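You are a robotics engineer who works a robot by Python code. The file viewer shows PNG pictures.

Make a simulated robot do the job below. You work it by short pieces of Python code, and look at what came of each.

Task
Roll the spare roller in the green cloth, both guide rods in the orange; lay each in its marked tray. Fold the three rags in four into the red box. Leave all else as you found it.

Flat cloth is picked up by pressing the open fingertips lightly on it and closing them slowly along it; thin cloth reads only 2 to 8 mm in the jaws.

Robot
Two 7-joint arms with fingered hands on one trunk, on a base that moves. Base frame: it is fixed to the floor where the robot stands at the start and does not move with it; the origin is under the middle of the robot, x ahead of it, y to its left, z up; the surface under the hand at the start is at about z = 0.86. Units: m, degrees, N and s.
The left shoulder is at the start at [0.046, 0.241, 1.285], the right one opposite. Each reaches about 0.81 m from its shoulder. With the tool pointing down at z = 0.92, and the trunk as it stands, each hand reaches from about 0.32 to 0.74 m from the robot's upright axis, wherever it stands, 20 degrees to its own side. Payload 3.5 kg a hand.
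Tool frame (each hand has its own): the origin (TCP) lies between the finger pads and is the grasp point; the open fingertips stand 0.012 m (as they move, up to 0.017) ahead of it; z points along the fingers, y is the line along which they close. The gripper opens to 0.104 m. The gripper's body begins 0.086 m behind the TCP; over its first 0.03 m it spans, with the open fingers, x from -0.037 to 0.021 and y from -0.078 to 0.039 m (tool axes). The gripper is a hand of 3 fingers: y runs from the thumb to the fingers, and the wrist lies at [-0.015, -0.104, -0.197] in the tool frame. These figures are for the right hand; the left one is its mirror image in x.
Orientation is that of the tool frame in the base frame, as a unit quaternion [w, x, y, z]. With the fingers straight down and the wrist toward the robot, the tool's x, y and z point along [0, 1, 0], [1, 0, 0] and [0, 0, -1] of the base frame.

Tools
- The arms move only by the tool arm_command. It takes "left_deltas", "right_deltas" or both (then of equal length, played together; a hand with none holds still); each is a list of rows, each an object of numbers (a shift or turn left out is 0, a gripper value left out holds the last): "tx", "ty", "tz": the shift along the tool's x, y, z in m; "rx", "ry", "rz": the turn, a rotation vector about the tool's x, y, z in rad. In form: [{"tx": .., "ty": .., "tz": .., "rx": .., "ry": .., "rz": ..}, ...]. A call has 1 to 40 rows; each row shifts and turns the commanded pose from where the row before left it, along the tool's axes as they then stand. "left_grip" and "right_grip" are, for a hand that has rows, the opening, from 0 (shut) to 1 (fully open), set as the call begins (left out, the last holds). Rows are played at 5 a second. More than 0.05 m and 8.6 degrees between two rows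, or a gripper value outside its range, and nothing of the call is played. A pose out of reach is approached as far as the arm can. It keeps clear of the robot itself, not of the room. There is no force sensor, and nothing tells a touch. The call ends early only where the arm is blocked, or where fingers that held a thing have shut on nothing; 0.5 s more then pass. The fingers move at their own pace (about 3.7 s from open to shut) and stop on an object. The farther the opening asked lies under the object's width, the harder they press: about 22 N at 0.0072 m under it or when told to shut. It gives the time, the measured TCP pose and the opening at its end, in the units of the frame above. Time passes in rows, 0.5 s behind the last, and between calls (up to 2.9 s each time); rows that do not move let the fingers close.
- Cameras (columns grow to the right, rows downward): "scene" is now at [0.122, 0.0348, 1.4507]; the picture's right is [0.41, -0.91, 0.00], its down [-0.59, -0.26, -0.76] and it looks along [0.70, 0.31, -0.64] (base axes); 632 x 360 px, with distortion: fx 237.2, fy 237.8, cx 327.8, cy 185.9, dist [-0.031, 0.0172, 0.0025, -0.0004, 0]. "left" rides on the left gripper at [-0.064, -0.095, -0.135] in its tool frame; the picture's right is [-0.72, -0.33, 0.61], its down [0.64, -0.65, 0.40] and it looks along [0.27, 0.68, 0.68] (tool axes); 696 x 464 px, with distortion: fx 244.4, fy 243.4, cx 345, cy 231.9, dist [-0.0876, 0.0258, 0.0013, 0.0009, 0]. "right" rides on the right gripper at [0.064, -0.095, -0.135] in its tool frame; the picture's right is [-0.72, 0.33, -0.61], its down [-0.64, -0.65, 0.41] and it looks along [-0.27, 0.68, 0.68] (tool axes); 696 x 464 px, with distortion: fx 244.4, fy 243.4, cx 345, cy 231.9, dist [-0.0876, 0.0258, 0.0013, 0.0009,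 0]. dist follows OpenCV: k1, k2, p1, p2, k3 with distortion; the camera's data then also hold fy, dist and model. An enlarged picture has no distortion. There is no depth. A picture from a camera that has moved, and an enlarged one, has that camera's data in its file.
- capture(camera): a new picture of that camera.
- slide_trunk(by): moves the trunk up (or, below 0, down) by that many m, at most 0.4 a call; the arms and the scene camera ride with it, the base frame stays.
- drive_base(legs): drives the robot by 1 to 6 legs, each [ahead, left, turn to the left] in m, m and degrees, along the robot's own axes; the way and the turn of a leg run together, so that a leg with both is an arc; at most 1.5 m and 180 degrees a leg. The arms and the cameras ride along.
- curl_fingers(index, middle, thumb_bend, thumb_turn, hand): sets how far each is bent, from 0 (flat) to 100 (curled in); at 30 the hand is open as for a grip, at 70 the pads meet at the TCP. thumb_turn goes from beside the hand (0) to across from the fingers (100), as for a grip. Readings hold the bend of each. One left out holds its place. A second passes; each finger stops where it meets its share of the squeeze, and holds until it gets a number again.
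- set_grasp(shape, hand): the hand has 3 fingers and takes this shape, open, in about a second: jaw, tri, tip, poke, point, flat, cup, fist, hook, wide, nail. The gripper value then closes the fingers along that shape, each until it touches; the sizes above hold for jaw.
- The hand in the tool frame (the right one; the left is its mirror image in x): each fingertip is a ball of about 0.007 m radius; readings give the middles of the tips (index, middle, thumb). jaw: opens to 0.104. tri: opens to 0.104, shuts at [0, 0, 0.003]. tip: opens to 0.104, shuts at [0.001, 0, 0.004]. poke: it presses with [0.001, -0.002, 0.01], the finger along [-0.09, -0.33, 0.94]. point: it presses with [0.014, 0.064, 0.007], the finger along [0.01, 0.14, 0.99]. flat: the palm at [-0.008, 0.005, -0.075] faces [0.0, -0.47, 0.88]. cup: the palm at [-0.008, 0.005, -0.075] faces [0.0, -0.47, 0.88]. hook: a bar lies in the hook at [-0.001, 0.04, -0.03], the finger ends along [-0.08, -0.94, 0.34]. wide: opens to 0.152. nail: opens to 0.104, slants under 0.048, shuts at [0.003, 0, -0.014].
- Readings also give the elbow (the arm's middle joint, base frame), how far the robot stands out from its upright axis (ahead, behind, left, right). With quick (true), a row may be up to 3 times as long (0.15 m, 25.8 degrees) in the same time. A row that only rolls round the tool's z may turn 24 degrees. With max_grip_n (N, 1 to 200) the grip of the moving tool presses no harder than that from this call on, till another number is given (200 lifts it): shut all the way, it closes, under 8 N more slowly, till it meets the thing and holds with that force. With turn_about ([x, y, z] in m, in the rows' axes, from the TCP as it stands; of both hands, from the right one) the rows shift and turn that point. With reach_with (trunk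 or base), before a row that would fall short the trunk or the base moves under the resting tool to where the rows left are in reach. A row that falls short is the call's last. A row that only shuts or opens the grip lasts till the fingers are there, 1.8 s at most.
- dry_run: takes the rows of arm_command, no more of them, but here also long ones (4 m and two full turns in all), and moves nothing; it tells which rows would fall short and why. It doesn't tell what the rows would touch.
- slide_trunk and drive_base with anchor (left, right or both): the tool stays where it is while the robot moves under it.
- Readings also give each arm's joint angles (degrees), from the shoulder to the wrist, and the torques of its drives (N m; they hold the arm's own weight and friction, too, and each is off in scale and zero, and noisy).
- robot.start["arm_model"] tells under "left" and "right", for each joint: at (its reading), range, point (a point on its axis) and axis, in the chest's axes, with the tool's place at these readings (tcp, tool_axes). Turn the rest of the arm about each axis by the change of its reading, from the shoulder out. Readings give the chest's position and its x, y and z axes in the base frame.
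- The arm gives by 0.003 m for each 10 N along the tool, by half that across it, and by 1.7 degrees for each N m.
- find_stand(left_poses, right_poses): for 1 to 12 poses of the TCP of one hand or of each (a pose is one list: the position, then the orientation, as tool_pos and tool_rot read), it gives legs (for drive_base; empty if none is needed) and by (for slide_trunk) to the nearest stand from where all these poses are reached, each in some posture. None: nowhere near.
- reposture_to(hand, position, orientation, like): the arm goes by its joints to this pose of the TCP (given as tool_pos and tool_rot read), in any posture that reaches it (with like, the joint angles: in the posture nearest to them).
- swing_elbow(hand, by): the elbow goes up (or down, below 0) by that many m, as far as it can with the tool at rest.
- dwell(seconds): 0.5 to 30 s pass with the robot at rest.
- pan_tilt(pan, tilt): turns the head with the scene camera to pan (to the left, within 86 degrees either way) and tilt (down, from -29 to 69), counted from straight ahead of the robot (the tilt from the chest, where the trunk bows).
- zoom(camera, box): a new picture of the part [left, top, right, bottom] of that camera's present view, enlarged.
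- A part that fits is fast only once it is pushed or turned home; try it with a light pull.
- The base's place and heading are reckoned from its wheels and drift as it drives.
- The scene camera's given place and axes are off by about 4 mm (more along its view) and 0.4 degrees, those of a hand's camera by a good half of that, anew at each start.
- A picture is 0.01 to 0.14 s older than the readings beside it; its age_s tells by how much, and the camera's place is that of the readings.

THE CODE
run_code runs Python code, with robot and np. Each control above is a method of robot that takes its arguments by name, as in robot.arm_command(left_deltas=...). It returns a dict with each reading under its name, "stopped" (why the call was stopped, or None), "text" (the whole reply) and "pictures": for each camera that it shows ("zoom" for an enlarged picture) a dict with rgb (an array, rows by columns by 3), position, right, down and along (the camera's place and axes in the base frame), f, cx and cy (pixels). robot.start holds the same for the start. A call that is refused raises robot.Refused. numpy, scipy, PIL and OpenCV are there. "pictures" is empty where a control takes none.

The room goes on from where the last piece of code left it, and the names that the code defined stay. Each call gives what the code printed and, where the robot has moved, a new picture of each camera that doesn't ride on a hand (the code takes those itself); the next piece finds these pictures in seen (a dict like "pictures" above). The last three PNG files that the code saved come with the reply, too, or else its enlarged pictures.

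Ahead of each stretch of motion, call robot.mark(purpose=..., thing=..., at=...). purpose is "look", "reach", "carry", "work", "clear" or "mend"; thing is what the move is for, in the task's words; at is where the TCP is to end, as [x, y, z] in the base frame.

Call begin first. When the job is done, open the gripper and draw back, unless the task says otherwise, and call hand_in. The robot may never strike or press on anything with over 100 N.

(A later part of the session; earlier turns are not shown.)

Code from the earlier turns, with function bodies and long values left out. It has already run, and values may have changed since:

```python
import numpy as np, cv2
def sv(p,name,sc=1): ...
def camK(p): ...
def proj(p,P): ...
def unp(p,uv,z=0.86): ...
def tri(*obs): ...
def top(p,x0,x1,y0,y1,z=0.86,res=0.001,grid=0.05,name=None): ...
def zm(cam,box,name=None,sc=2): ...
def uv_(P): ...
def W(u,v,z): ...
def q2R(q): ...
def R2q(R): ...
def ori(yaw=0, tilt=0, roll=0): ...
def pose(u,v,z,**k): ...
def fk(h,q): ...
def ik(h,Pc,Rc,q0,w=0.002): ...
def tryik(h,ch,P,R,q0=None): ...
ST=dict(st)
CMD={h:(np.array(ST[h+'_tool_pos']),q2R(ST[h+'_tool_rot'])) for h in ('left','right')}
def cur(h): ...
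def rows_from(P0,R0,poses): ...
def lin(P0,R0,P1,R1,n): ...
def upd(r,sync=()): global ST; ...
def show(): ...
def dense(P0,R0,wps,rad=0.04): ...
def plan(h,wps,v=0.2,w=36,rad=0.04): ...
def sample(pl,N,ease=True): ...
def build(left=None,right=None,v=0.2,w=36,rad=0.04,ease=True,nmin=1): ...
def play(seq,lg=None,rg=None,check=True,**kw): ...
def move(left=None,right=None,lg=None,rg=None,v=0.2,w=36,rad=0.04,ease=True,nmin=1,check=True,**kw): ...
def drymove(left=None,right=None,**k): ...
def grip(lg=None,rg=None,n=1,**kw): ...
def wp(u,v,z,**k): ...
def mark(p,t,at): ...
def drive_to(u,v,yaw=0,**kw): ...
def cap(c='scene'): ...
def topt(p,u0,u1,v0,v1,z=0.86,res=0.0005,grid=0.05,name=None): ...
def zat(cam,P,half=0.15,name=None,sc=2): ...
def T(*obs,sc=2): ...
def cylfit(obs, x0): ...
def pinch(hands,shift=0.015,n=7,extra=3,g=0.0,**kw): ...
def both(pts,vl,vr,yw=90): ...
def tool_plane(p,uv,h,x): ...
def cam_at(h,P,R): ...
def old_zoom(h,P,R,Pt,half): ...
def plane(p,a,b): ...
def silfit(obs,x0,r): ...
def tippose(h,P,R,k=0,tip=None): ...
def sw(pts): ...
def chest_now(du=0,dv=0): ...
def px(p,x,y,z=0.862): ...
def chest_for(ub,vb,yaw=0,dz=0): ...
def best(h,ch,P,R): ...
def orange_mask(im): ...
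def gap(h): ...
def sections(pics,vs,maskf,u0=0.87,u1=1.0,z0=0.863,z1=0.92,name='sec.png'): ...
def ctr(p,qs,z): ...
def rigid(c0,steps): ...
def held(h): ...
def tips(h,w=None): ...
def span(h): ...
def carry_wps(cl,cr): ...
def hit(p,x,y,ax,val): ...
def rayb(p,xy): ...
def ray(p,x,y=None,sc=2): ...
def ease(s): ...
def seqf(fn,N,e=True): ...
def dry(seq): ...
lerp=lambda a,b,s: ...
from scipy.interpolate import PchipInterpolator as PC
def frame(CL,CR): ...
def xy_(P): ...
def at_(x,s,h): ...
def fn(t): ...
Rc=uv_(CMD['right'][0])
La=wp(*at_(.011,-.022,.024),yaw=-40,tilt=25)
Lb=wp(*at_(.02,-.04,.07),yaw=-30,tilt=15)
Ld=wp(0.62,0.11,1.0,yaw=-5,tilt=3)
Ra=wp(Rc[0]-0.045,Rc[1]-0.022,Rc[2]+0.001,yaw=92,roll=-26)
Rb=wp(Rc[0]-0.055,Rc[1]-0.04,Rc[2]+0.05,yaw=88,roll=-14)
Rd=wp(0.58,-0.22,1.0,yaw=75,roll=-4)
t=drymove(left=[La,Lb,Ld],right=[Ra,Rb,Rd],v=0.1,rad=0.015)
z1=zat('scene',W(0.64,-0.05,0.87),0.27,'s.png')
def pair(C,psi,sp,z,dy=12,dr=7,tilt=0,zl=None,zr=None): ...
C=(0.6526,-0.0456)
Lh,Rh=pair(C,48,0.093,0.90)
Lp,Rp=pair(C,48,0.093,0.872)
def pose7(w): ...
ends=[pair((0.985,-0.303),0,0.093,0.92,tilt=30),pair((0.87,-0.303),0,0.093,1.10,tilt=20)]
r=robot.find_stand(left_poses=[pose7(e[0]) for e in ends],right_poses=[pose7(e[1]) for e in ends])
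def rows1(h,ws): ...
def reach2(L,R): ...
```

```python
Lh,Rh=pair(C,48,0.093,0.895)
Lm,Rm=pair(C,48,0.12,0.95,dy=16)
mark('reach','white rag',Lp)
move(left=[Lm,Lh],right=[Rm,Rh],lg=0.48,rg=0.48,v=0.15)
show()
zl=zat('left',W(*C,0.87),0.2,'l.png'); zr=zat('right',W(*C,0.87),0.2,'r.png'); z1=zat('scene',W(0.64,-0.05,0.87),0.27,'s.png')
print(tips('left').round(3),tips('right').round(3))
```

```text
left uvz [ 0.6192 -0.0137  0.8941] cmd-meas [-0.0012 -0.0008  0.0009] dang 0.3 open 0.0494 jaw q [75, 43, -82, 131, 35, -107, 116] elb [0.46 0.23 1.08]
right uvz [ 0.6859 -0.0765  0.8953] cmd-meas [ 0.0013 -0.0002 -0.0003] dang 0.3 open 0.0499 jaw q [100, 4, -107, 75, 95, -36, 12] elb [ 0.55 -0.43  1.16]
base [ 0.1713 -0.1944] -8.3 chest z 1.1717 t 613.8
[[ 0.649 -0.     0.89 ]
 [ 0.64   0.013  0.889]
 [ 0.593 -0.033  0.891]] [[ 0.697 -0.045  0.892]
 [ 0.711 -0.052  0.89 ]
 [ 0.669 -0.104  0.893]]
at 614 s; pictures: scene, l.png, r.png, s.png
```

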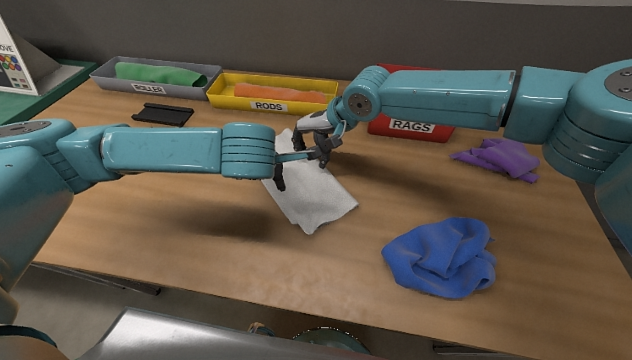

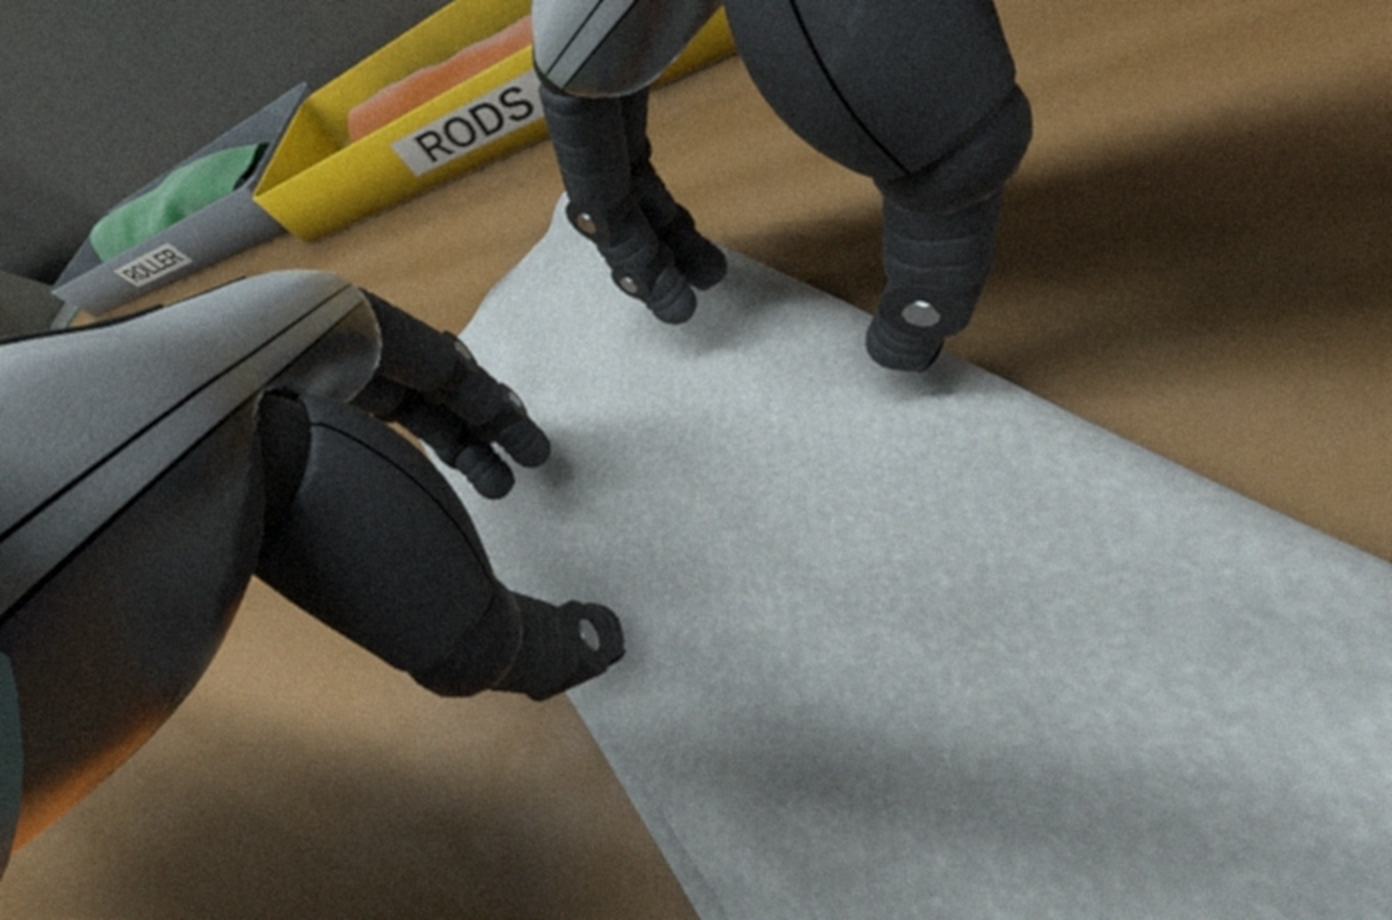

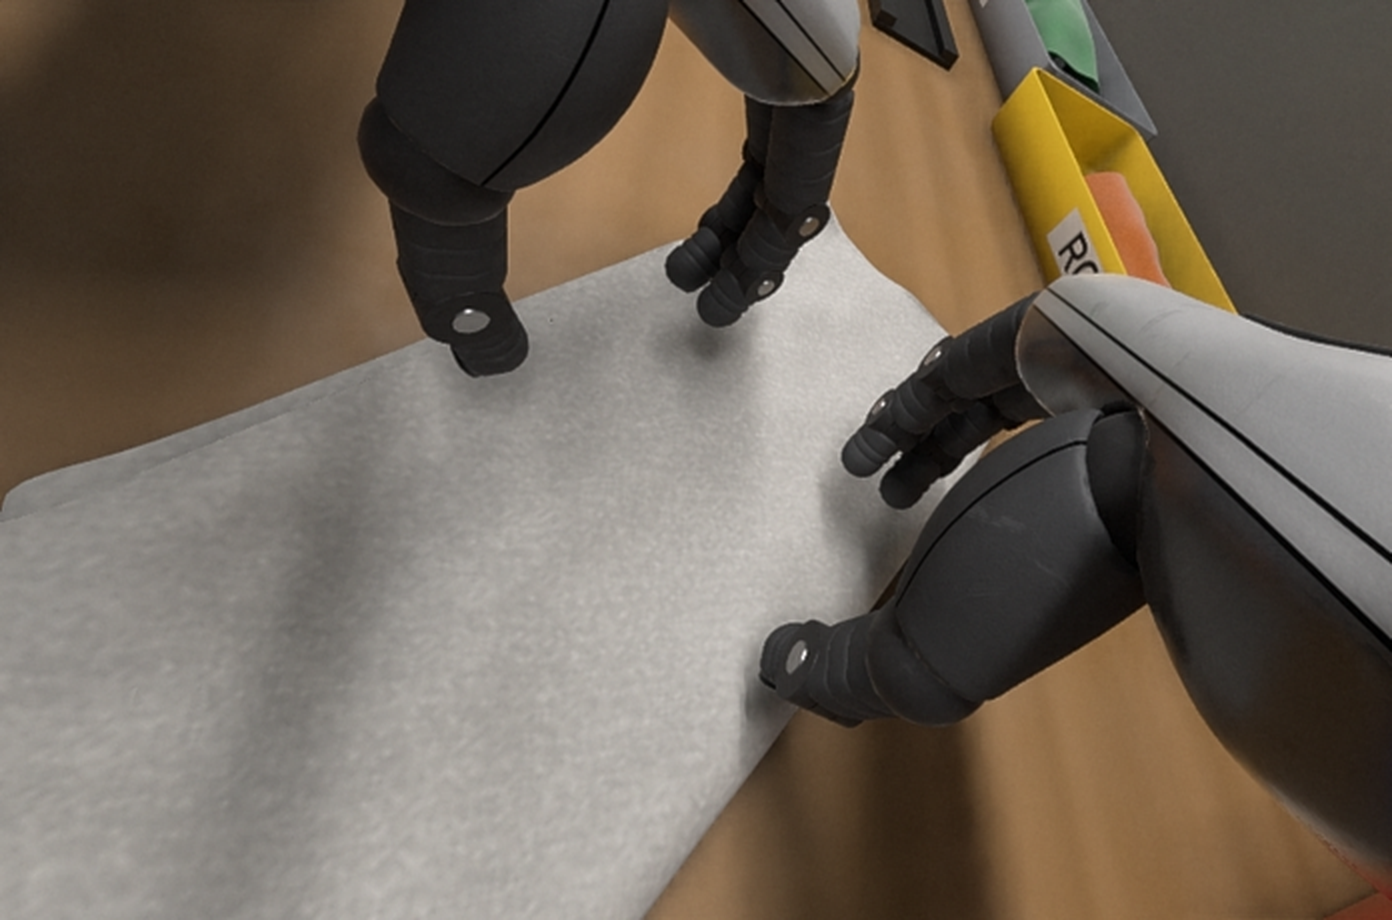

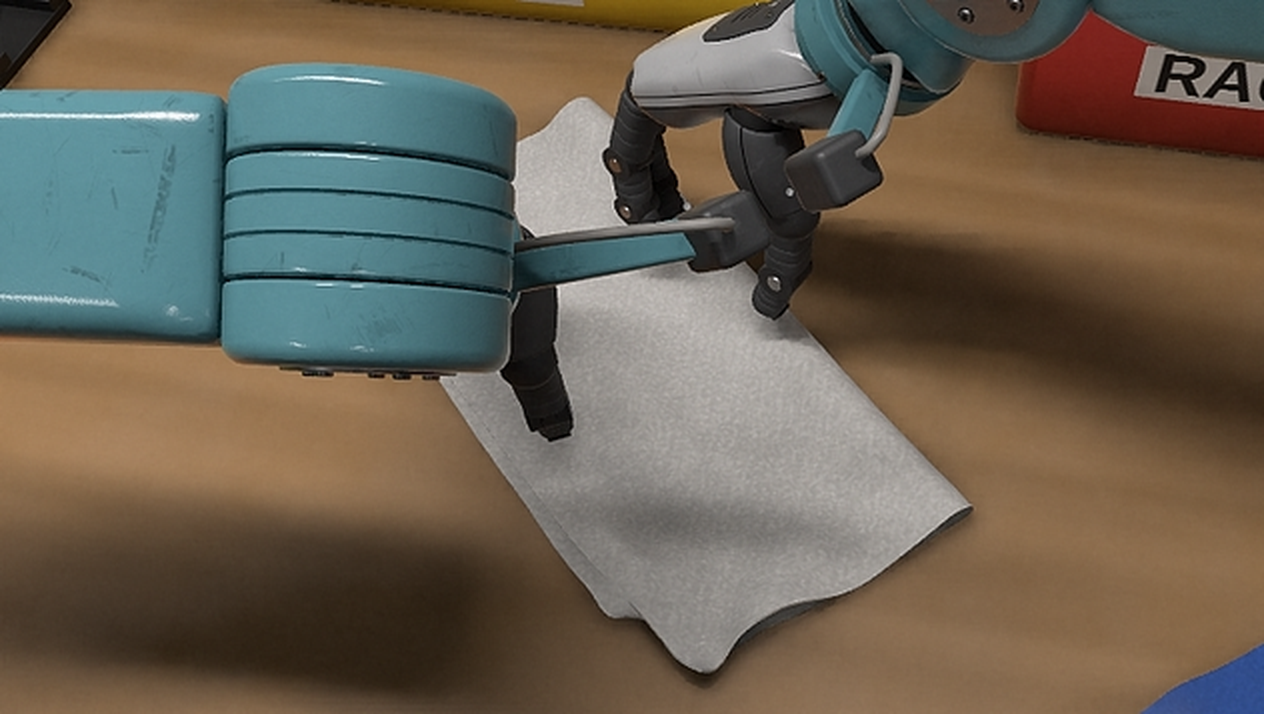

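```python
e2=np.array([.668,.744]); d2=np.array([.744,-.668])
ed=lambda p: (round(float((np.array(p[:2])-C)@e2),4),round(float((np.array(p[:2])-C)@d2),4))
for p,pts in ((zl,[(570,697),(690,900),(870,315),(1390,560),(565,195)]),(zr,[(420,345),(670,245),(795,715),(645,915),(832,205)])):
    print([ed(px(p,*q,0.865)) for q in pts])
print([ed(t) for t in tips('left')],[ed(t) for t in tips('right')])
Lp,Rp=pair(C,48,0.093,0.8735)
move(left=[Lp],right=[Rp],v=0.05)
print(gap('left'),gap('right'),tips('left')[:,2],tips('right')[:,2])
```

```text
[(-0.0247, -0.0758), (-0.0787, -0.0777), (-0.0058, 0.0704), (-0.1134, 0.067), (0.163, 0.0644)]
[(-0.0356, -0.0759), (0.0562, -0.0728), (-0.0364, 0.0693), (-0.0897, 0.0663), (0.1511, -0.0576)]
[(0.0313, -0.0332), (0.0351, -0.0488), (-0.0309, -0.0529)] [(0.0296, 0.0327), (0.0341, 0.0484), (-0.0327, 0.0514)]
-0.00019999999999997797 -0.0010000000000000009 [0.8699 0.8685 0.8703] [0.8711 0.8693 0.8719]
at 615 s; pictures: scene
```

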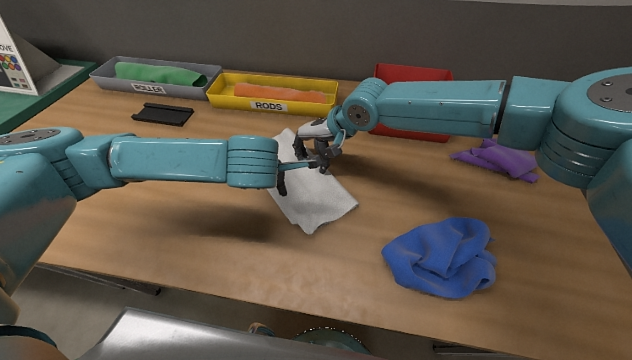

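```python
Lp,Rp=pair(C,48,0.093,0.8718)
move(left=[Lp],right=[Rp],v=0.05)
print(gap('left'),gap('right'))
pinch(['left','right'],0.0,n=8,extra=3)
print(gap('left'),gap('right'),held('left'),held('right'),ST['left_opening'],ST['right_opening'])
zl=zat('left',W(*C,0.87),0.2,'l.png'); zr=zat('right',W(*C,0.87),0.2,'r.png'); z1=zat('scene',W(0.64,-0.05,0.87),0.27,'s.png')
```

```text
-0.0017000000000000348 -0.0021999999999999797
-0.0018000000000000238 -0.0023999999999999577 (0.014, 0.0128, 0.0173) (0.0153, 0.014, 0.0165) 0.0 0.0
at 621 s; pictures: scene, l.png, r.png, s.png
```

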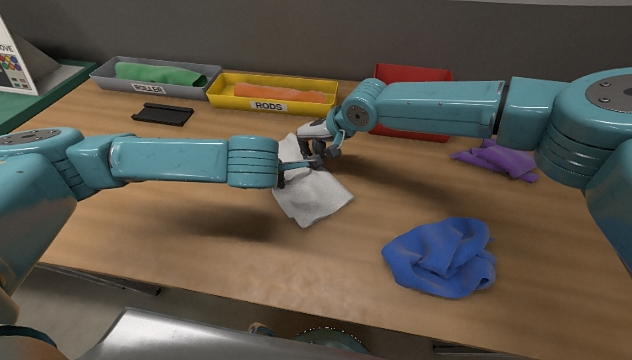

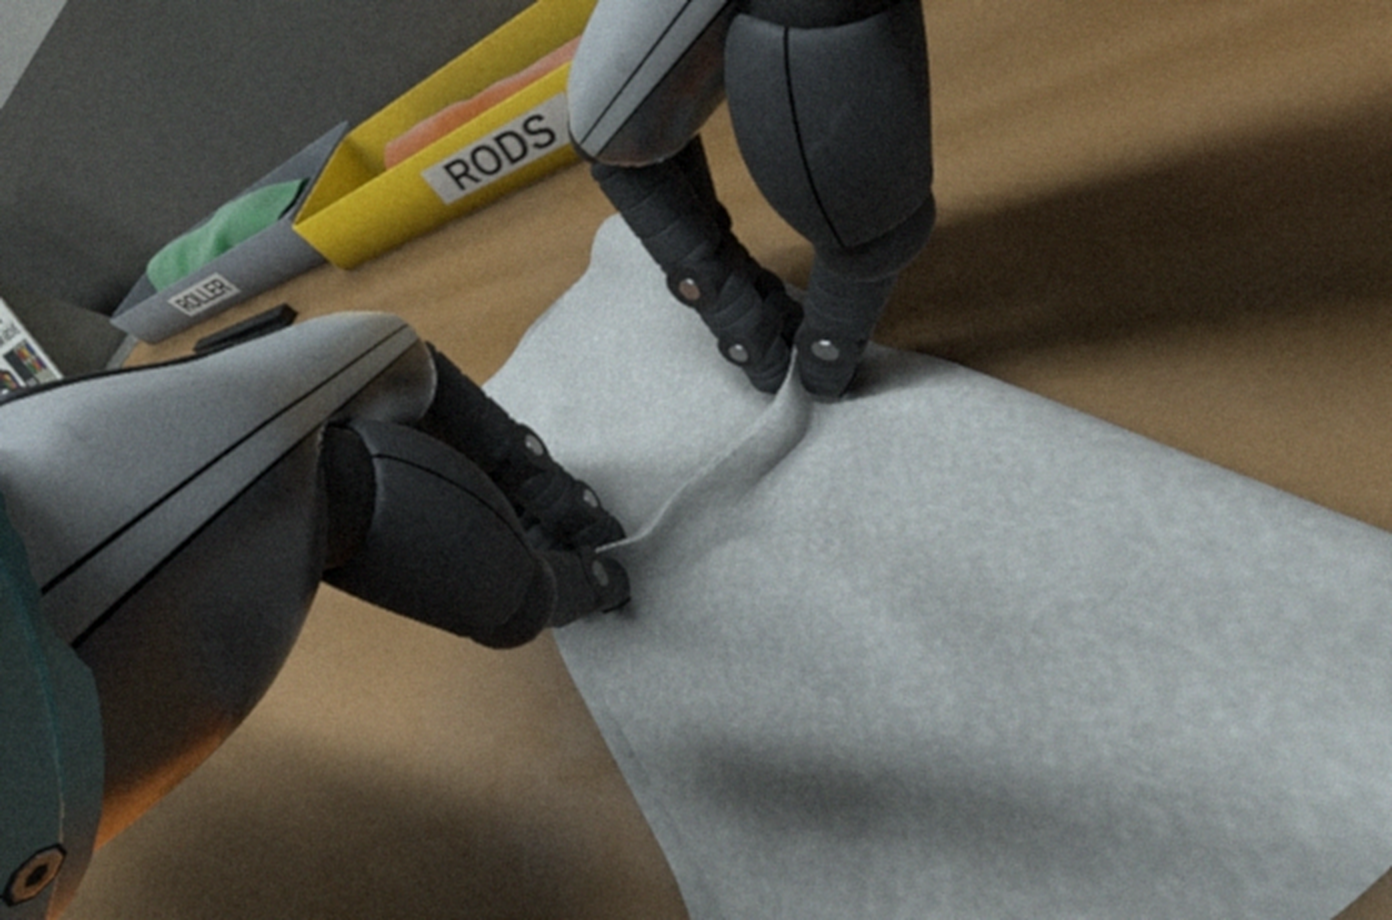

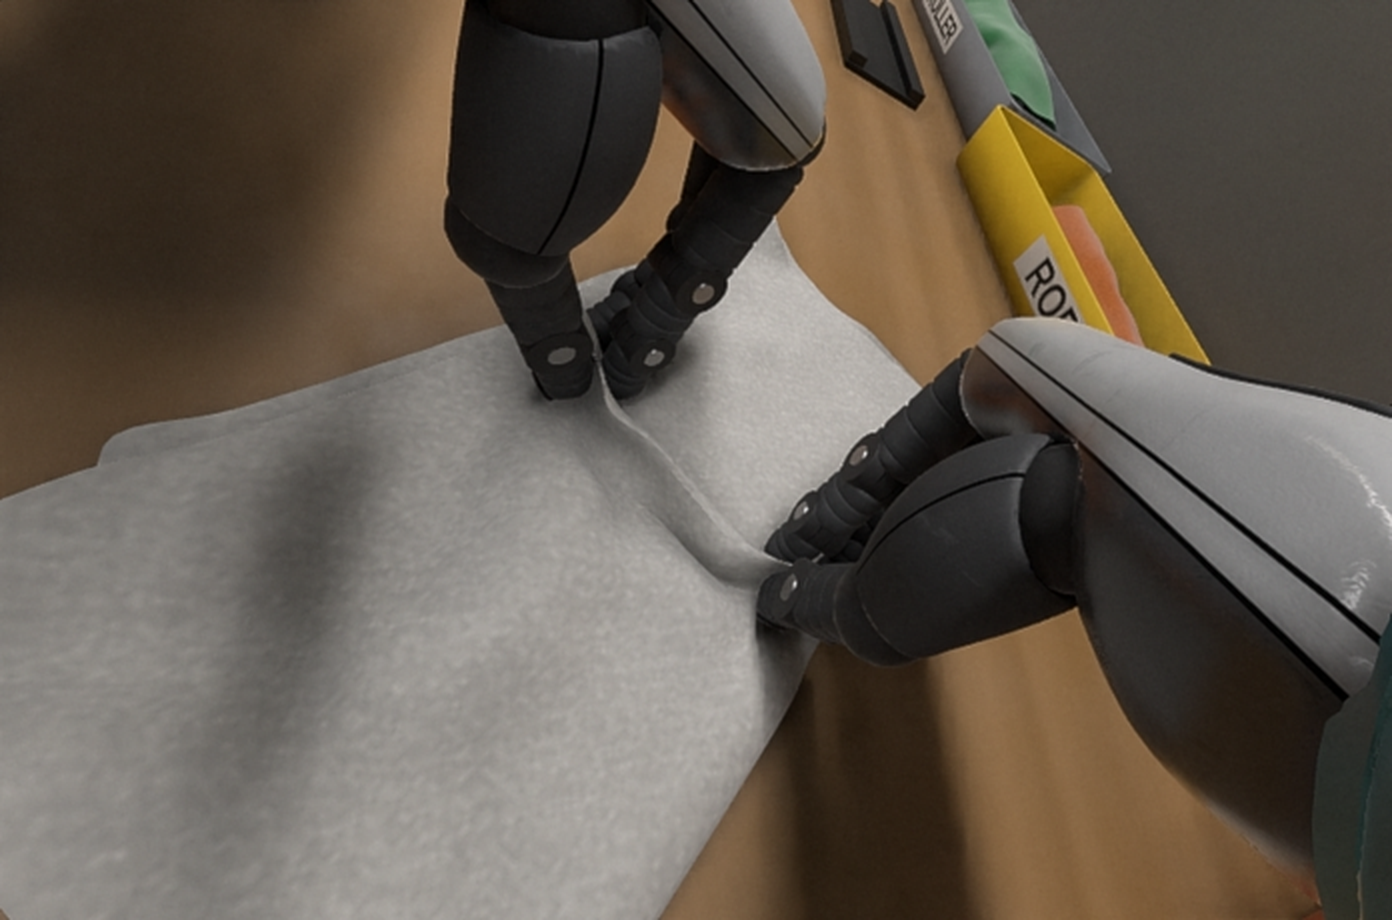

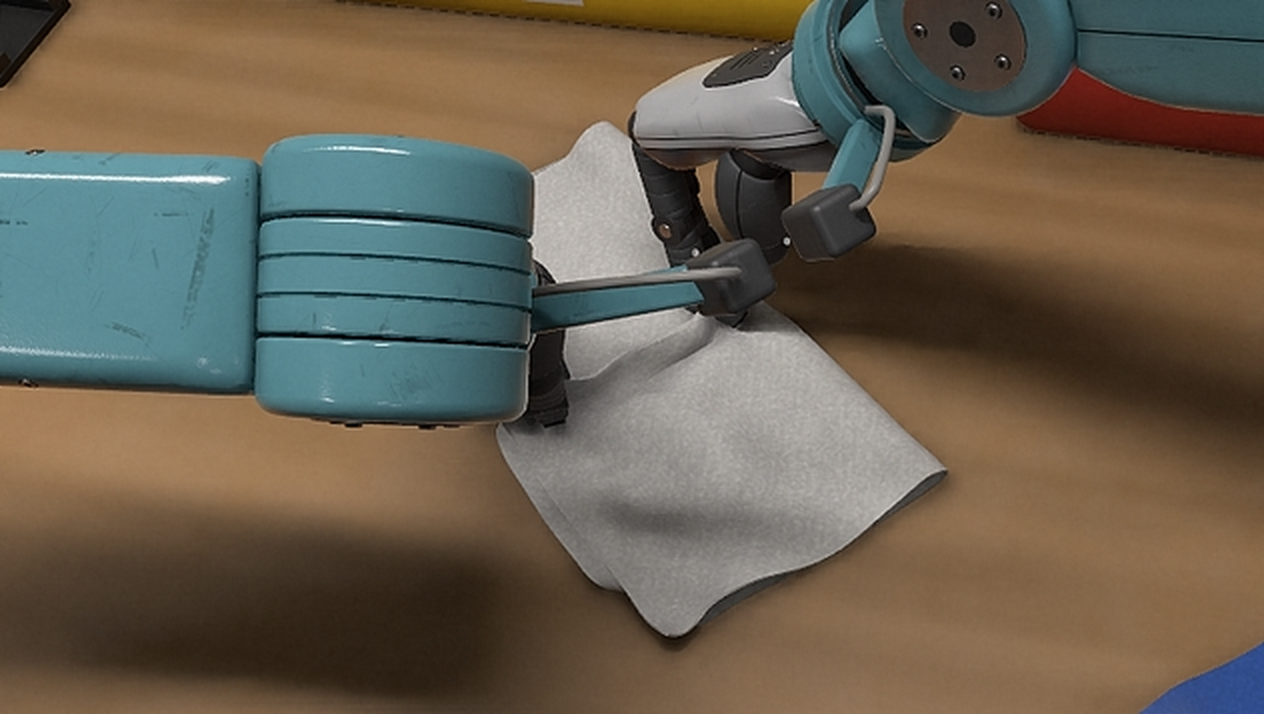

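```python
L_,R_=pair(C,46,0.094,0.935,tilt=2)
mark('work','white rag',L_)
try: move(left=[L_],right=[R_],v=0.09)
except RuntimeError as e: print(e)
print(held('left'),held('right'))
zl=zat('left',W(*C,0.9),0.2,'l.png'); zr=zat('right',W(*C,0.9),0.2,'r.png'); z1=zat('scene',W(0.64,-0.05,0.89),0.2,'s.png')
```

```text
(0.014, 0.0128, 0.0164) (0.0161, 0.0149, 0.0165)
at 622 s; pictures: scene, l.png, r.png, s.png
```

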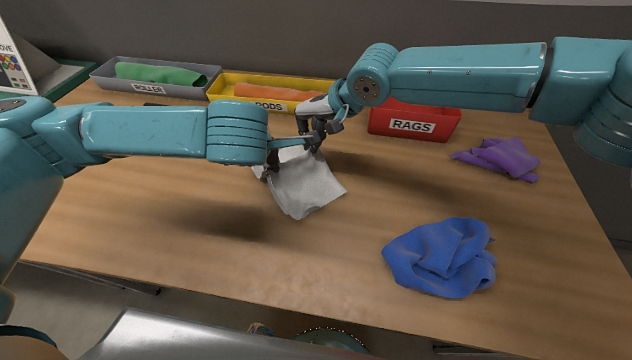

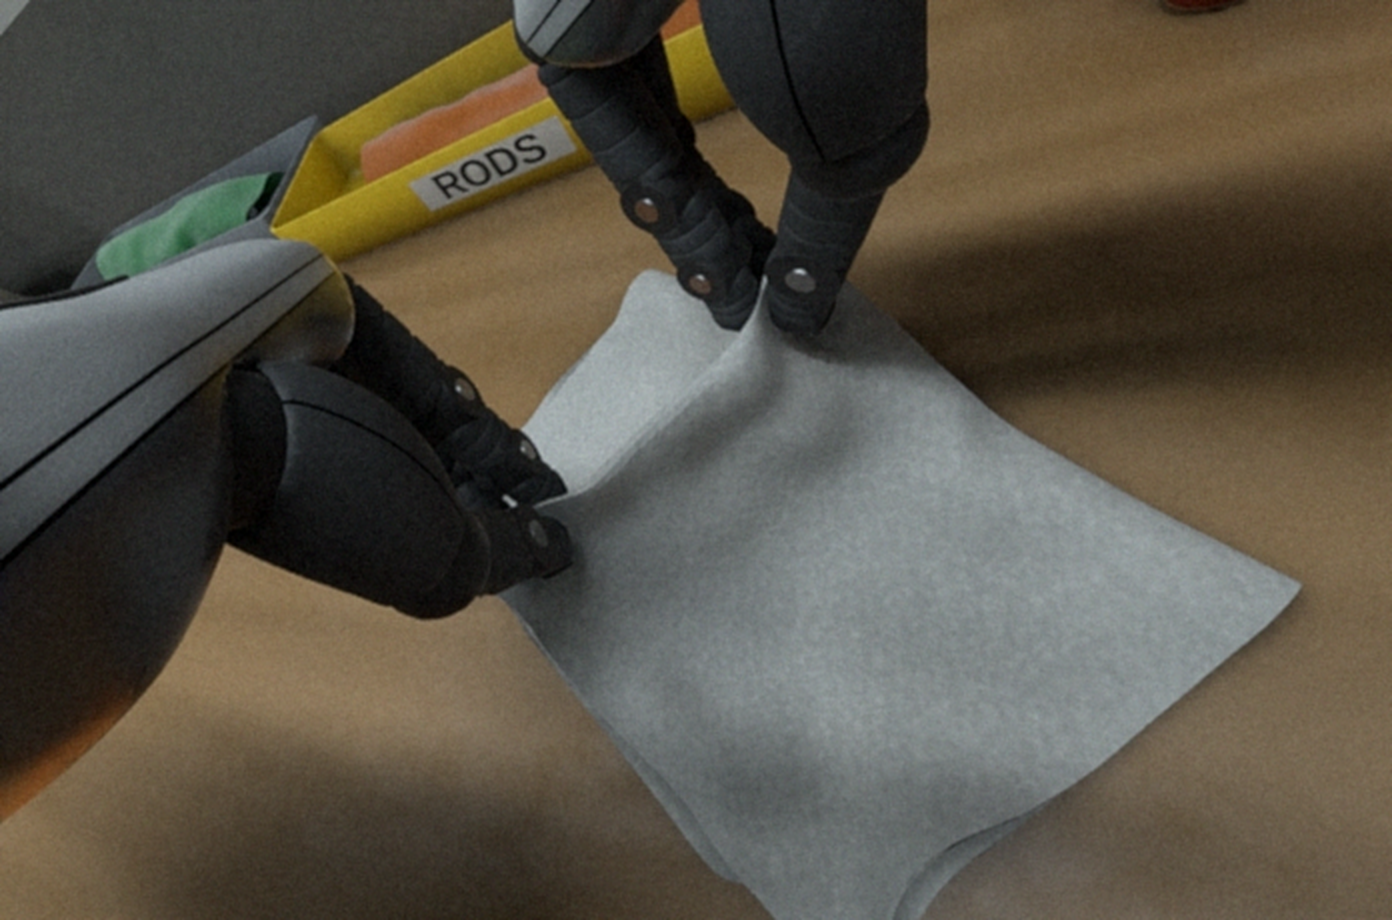

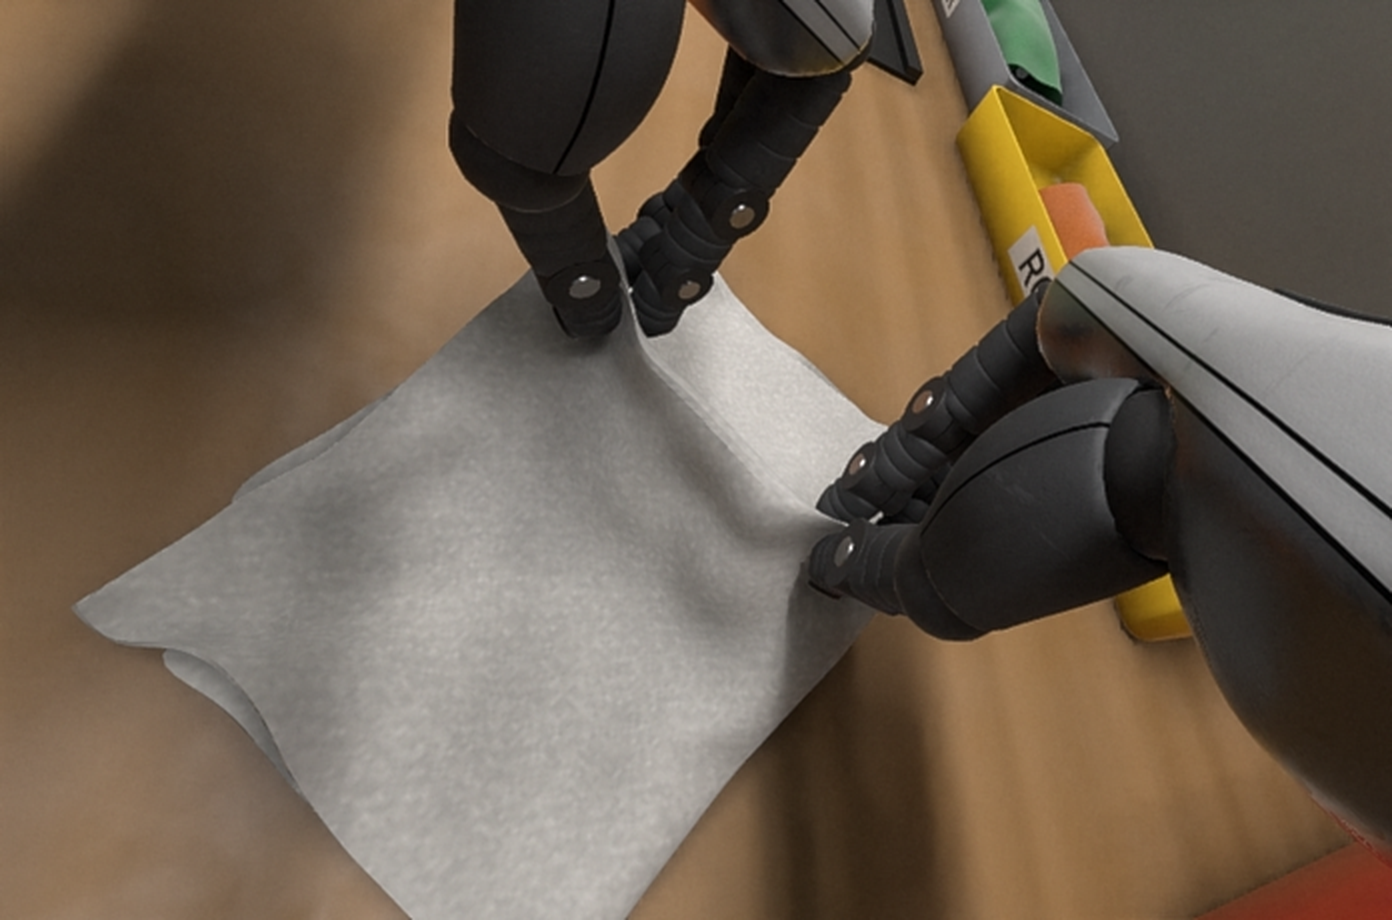

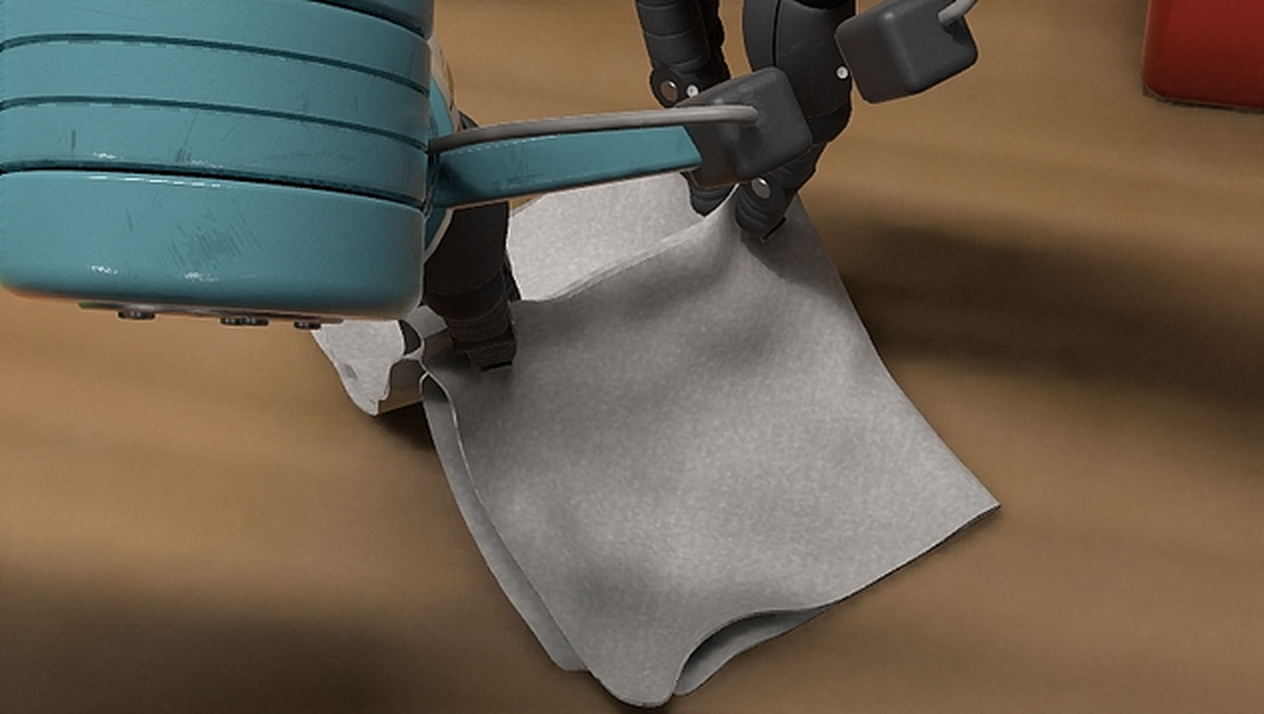

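```python
def pairpath(keys,N,e=True):
    # keys: rows of (t,u,v,z,psi,sp,tilt)
    k=np.array(keys,float); f=PC(k[:,0],k[:,1:])
    def fn(t):
        u,v,z,psi,sp,tl=f(t); a,b=pair((u,v),psi,sp,z,tilt=tl); return {'left':a,'right':b}
    return seqf(fn,N,e)
sq=pairpath([(0,*C,0.935,46,0.094,2),(.35,0.655,-0.05,1.015,40,0.094,4),(.7,0.69,-0.12,1.07,18,0.094,10),(1,0.74,-0.192,1.10,0,0.094,15)],14)
print(dry(sq))
mark('carry','white rag',W(0.74,-0.255,1.10))
play(sq)
upd(robot.drive_base(legs=[[0,-0.108,0]]),sync=('left','right'))
show(); print(held('left'),held('right'))
ps=cap('scene'); sv(ps,'s.png',2); pl=cap('left'); sv(pl,'l.png',2); pr=cap('right'); sv(pr,'r.png',2)
```

```text
every row is in reach
left fingertips at the last pose, as now bent (base frame): [[0.71, -0.266, 1.096], [0.719, -0.251, 1.097], [0.7, -0.256, 1.093]]
right fingertips at the last pose, as now bent (base frame): [[0.696, -0.345, 1.098], [0.7, -0.362, 1.096], [0.683, -0.351, 1.094]]
left uvz [ 0.7415 -0.2566  1.099 ] cmd-meas [0. 0. 0.] dang 0.0 open 0.0 jaw q [104, 32, -78, 108, 54, -73, 68] elb [0.51 0.07 1.2 ]
right uvz [ 0.7397 -0.3466  1.0998] cmd-meas [0. 0. 0.] dang 0.0 open 0.0 jaw q [132, 29, -112, 108, 64, -53, 84] elb [ 0.49 -0.67  1.31]
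base [ 0.173  -0.3006] -8.3 chest z 1.17 t 627.0
(0.016, 0.0145, 0.0164) (0.0142, 0.0129, 0.0145)
at 628 s; pictures: scene, s.png, l.png, r.png
```

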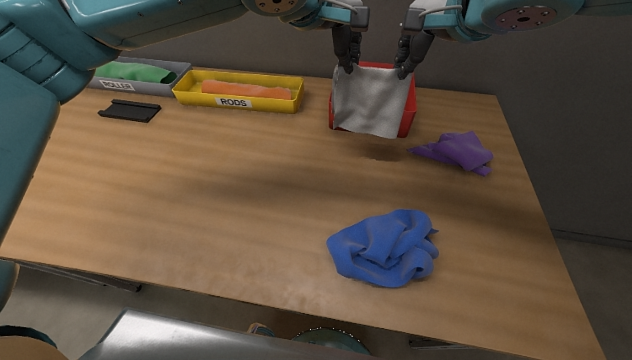

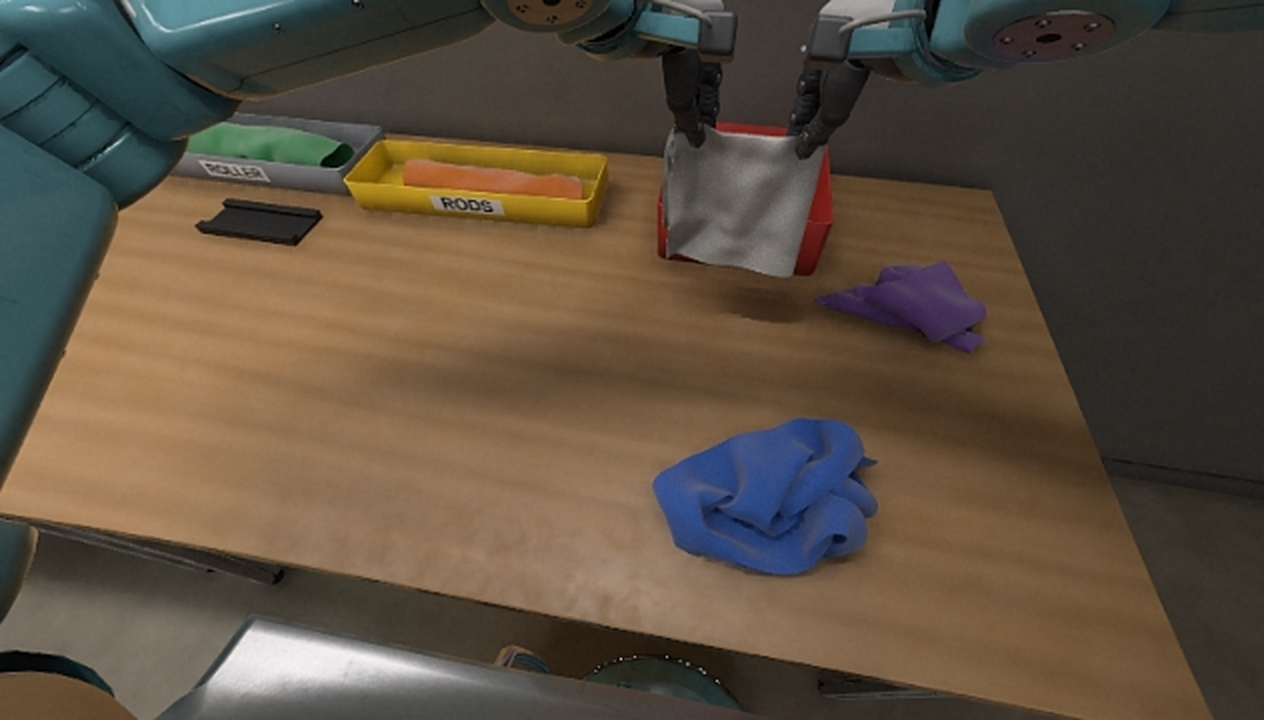

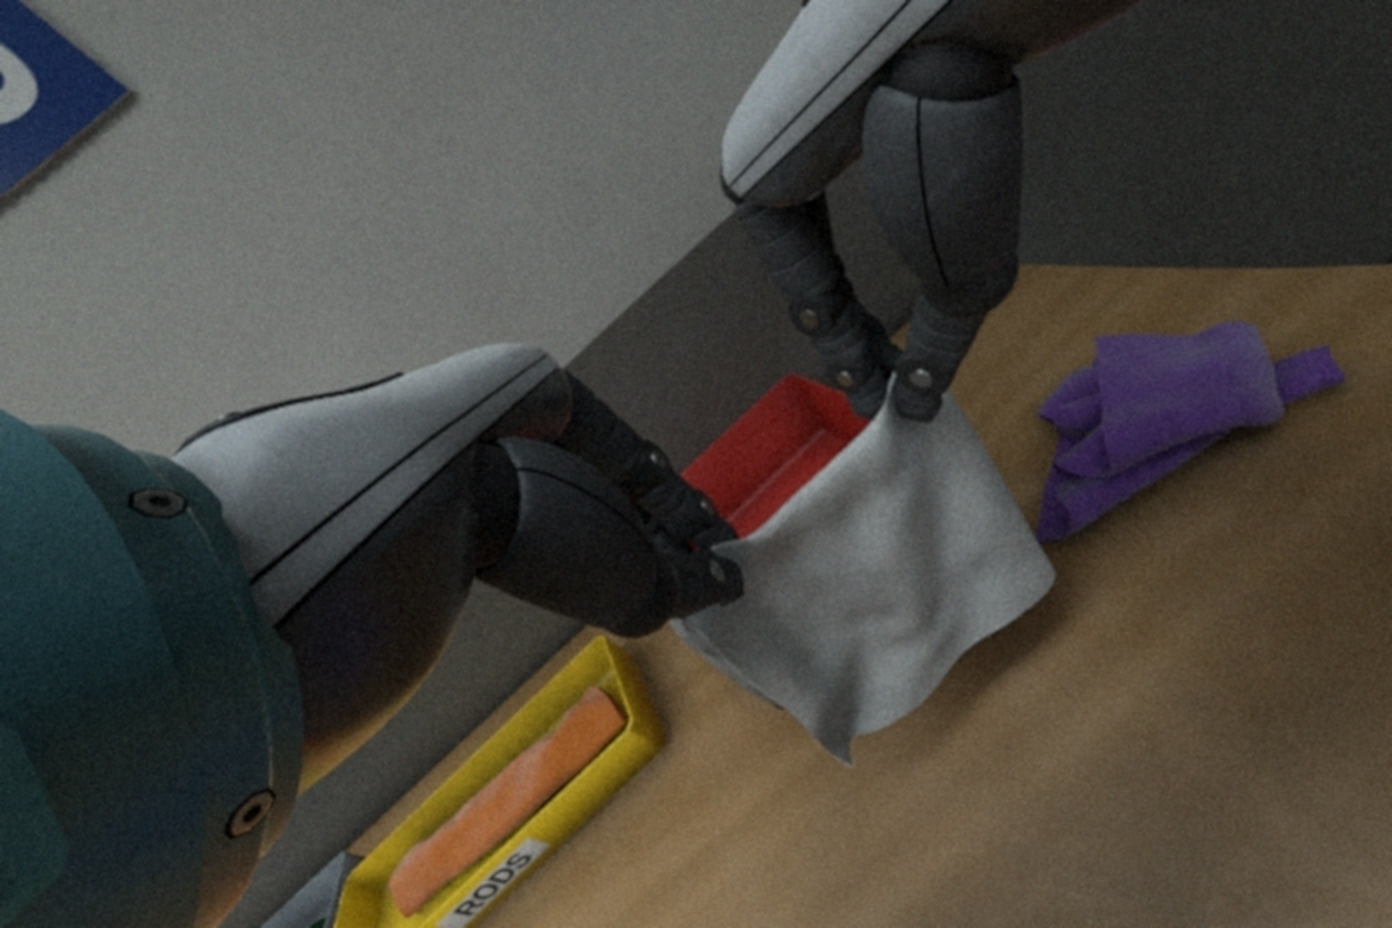

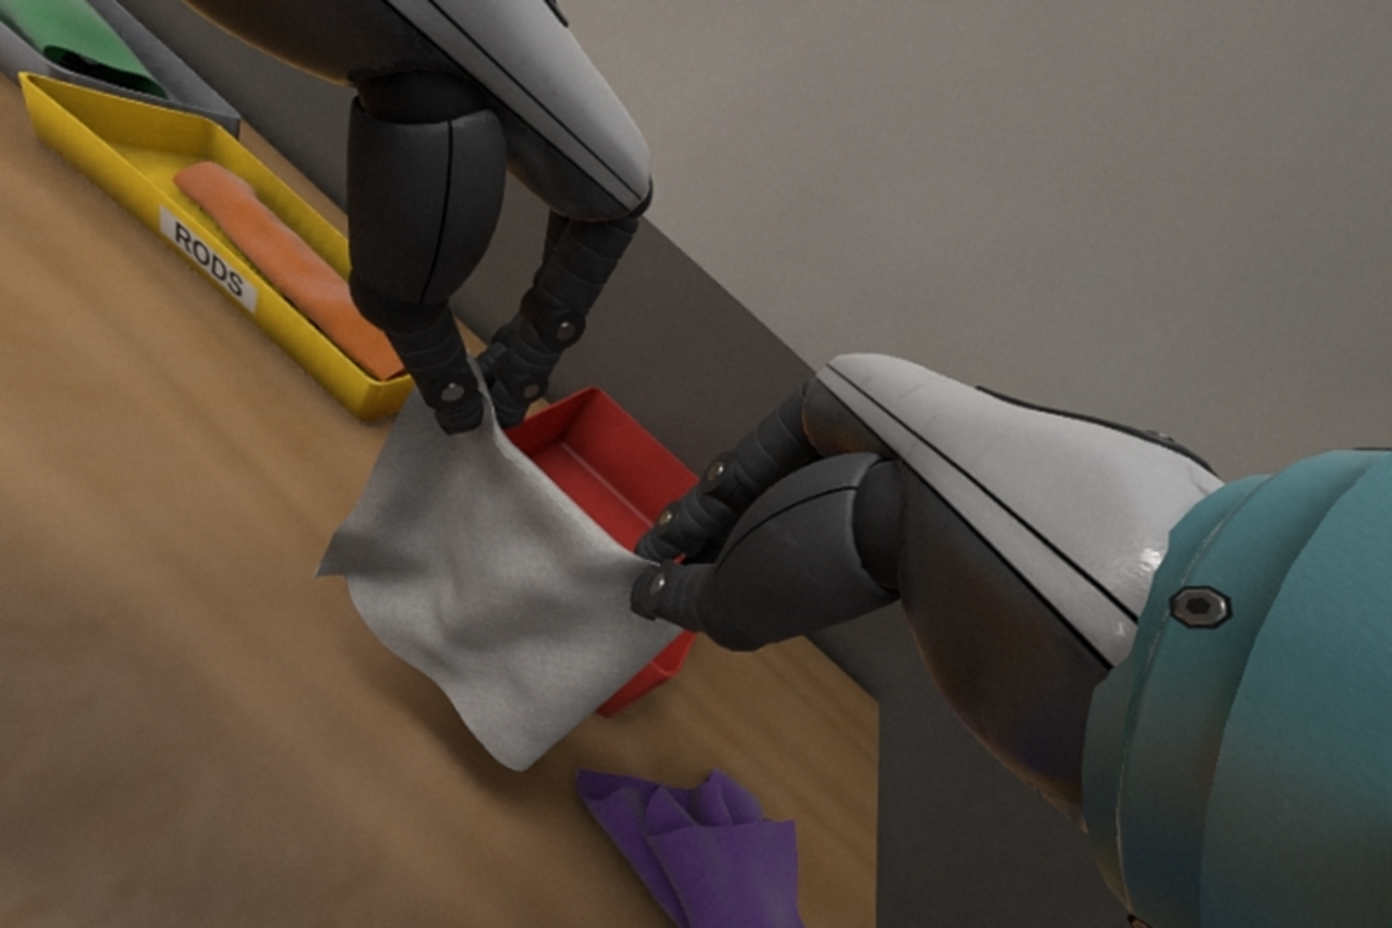

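```python
print('near right rim'); X=T((ps,(832,223)),(pr,(668,678)))
for nm,p,q in (('NL',ps,(658,204)),('NR',ps,(832,223)),('NR',pr,(668,678)),('FR',pl,(793,376)),('FL',pr,(593,388))): print(nm,px(p,*q,0.945),px(p,*q,0.95))
print('base',px(ps,660,258,0.86),px(ps,812,276,0.86),px(pr,606,716,0.86))
print('rag'); T((pr,(517,768)),(pl,(1055,577))); T((pr,(317,575)),(pl,(850,764)))
zs=zat('scene',W(0.76,-0.3,1.02),0.12,'s.png')
```

```text
near right rim
[ 0.8141 -0.4107  0.9605] [0.001, 0.001]
NL [ 0.8325 -0.1989  0.945 ] [ 0.8256 -0.2002  0.95  ]
NR [ 0.8353 -0.4149  0.945 ] [ 0.8284 -0.4132  0.95  ]
NR [ 0.8273 -0.417   0.945 ] [ 0.8231 -0.4153  0.95  ]
FR [ 1.0491 -0.4197  0.945 ] [ 1.0408 -0.417   0.95  ]
FL [ 1.0394 -0.2     0.945 ] [ 1.0313 -0.2024  0.95  ]
base [ 0.8287 -0.2027  0.86  ] [ 0.8318 -0.4129  0.86  ] [ 0.8292 -0.4147  0.86  ]
rag
[ 0.714  -0.3648  0.9659] [0.0023, 0.0023]
[ 0.7121 -0.2365  0.9746] [0.0023, 0.0023]
at 628 s; pictures: s.png
```

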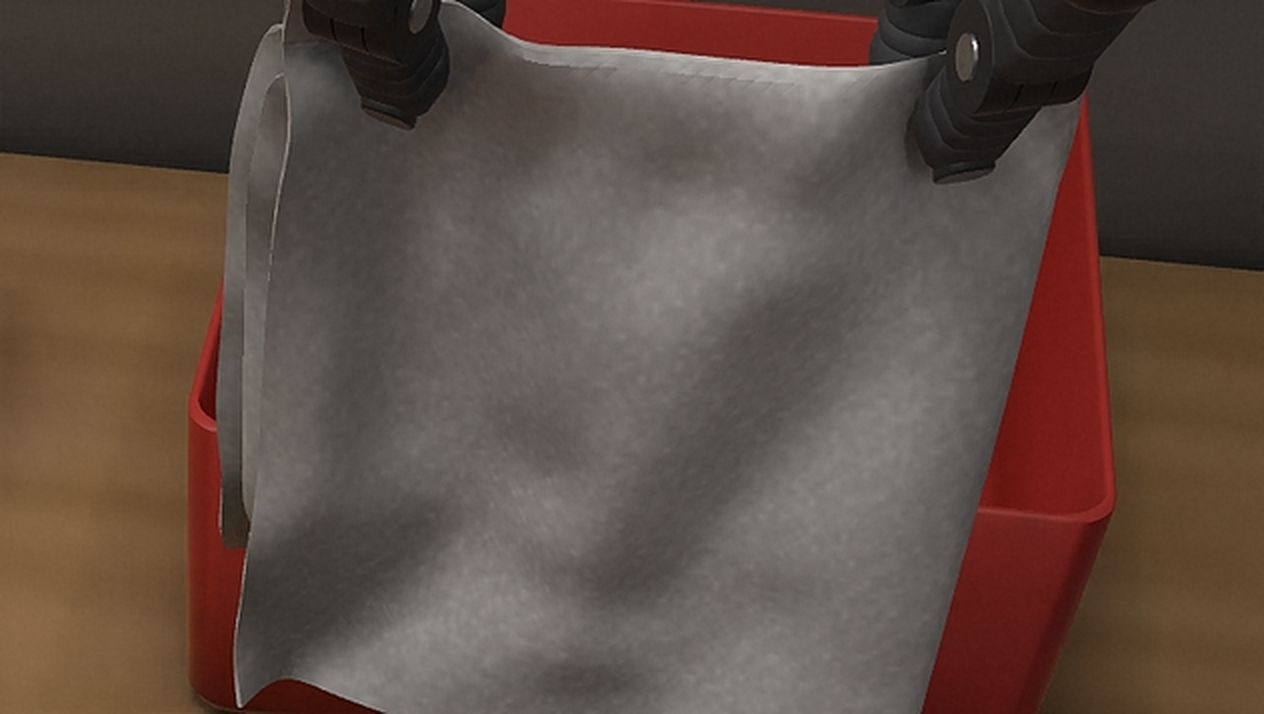

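```python
Lc=uv_(CMD['left'][0]); Rc=uv_(CMD['right'][0]); c0=(Lc+Rc)/2; print(c0, Lc-Rc)
sq=pairpath([(0,c0[0],c0[1],c0[2],0.7,0.091,15),(.35,0.84,-0.308,1.05,0,0.093,18),(.62,0.905,-0.309,0.995,0,0.093,22),(.85,0.95,-0.309,0.945,0,0.093,27),(1,0.972,-0.309,0.92,0,0.093,31)],16)
print(dry(sq))
mark('carry','white rag',sq['left'][-1])
play(sq)
show(); print(held('left'),held('right'))
zs=zat('scene',W(0.92,-0.31,0.92),0.16,'s.png'); pl=cap('left'); sv(pl,'l.png',2); pr=cap('right'); sv(pr,'r.png',2)
```

```text
[ 0.7406 -0.3016  1.0994] [ 0.0018  0.09   -0.0008]
every row is in reach
left fingertips at the last pose, as now bent (base frame): [[0.921, -0.419, 0.919], [0.928, -0.404, 0.92], [0.912, -0.409, 0.912]]
right fingertips at the last pose, as now bent (base frame): [[0.908, -0.496, 0.919], [0.913, -0.514, 0.918], [0.898, -0.503, 0.911]]
left uvz [ 0.972  -0.2636  0.9204] cmd-meas [ 0.      0.0011 -0.0004] dang 0.4 open 0.0 jaw q [84, -1, -84, 24, 47, -12, 40] elb [ 0.54 -0.1   1.09]
right uvz [ 0.9707 -0.3532  0.9193] cmd-meas [ 0.0013 -0.0023  0.0007] dang 0.5 open 0.0 jaw q [91, 3, -112, 31, 40, -9, 75] elb [ 0.55 -0.53  1.11]
base [ 0.1729 -0.3012] -8.3 chest z 1.1702 t 631.4
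(0.016, 0.0145, 0.0164) (0.0142, 0.0129, 0.0159)
at 631 s; pictures: scene, s.png, l.png, r.png
```

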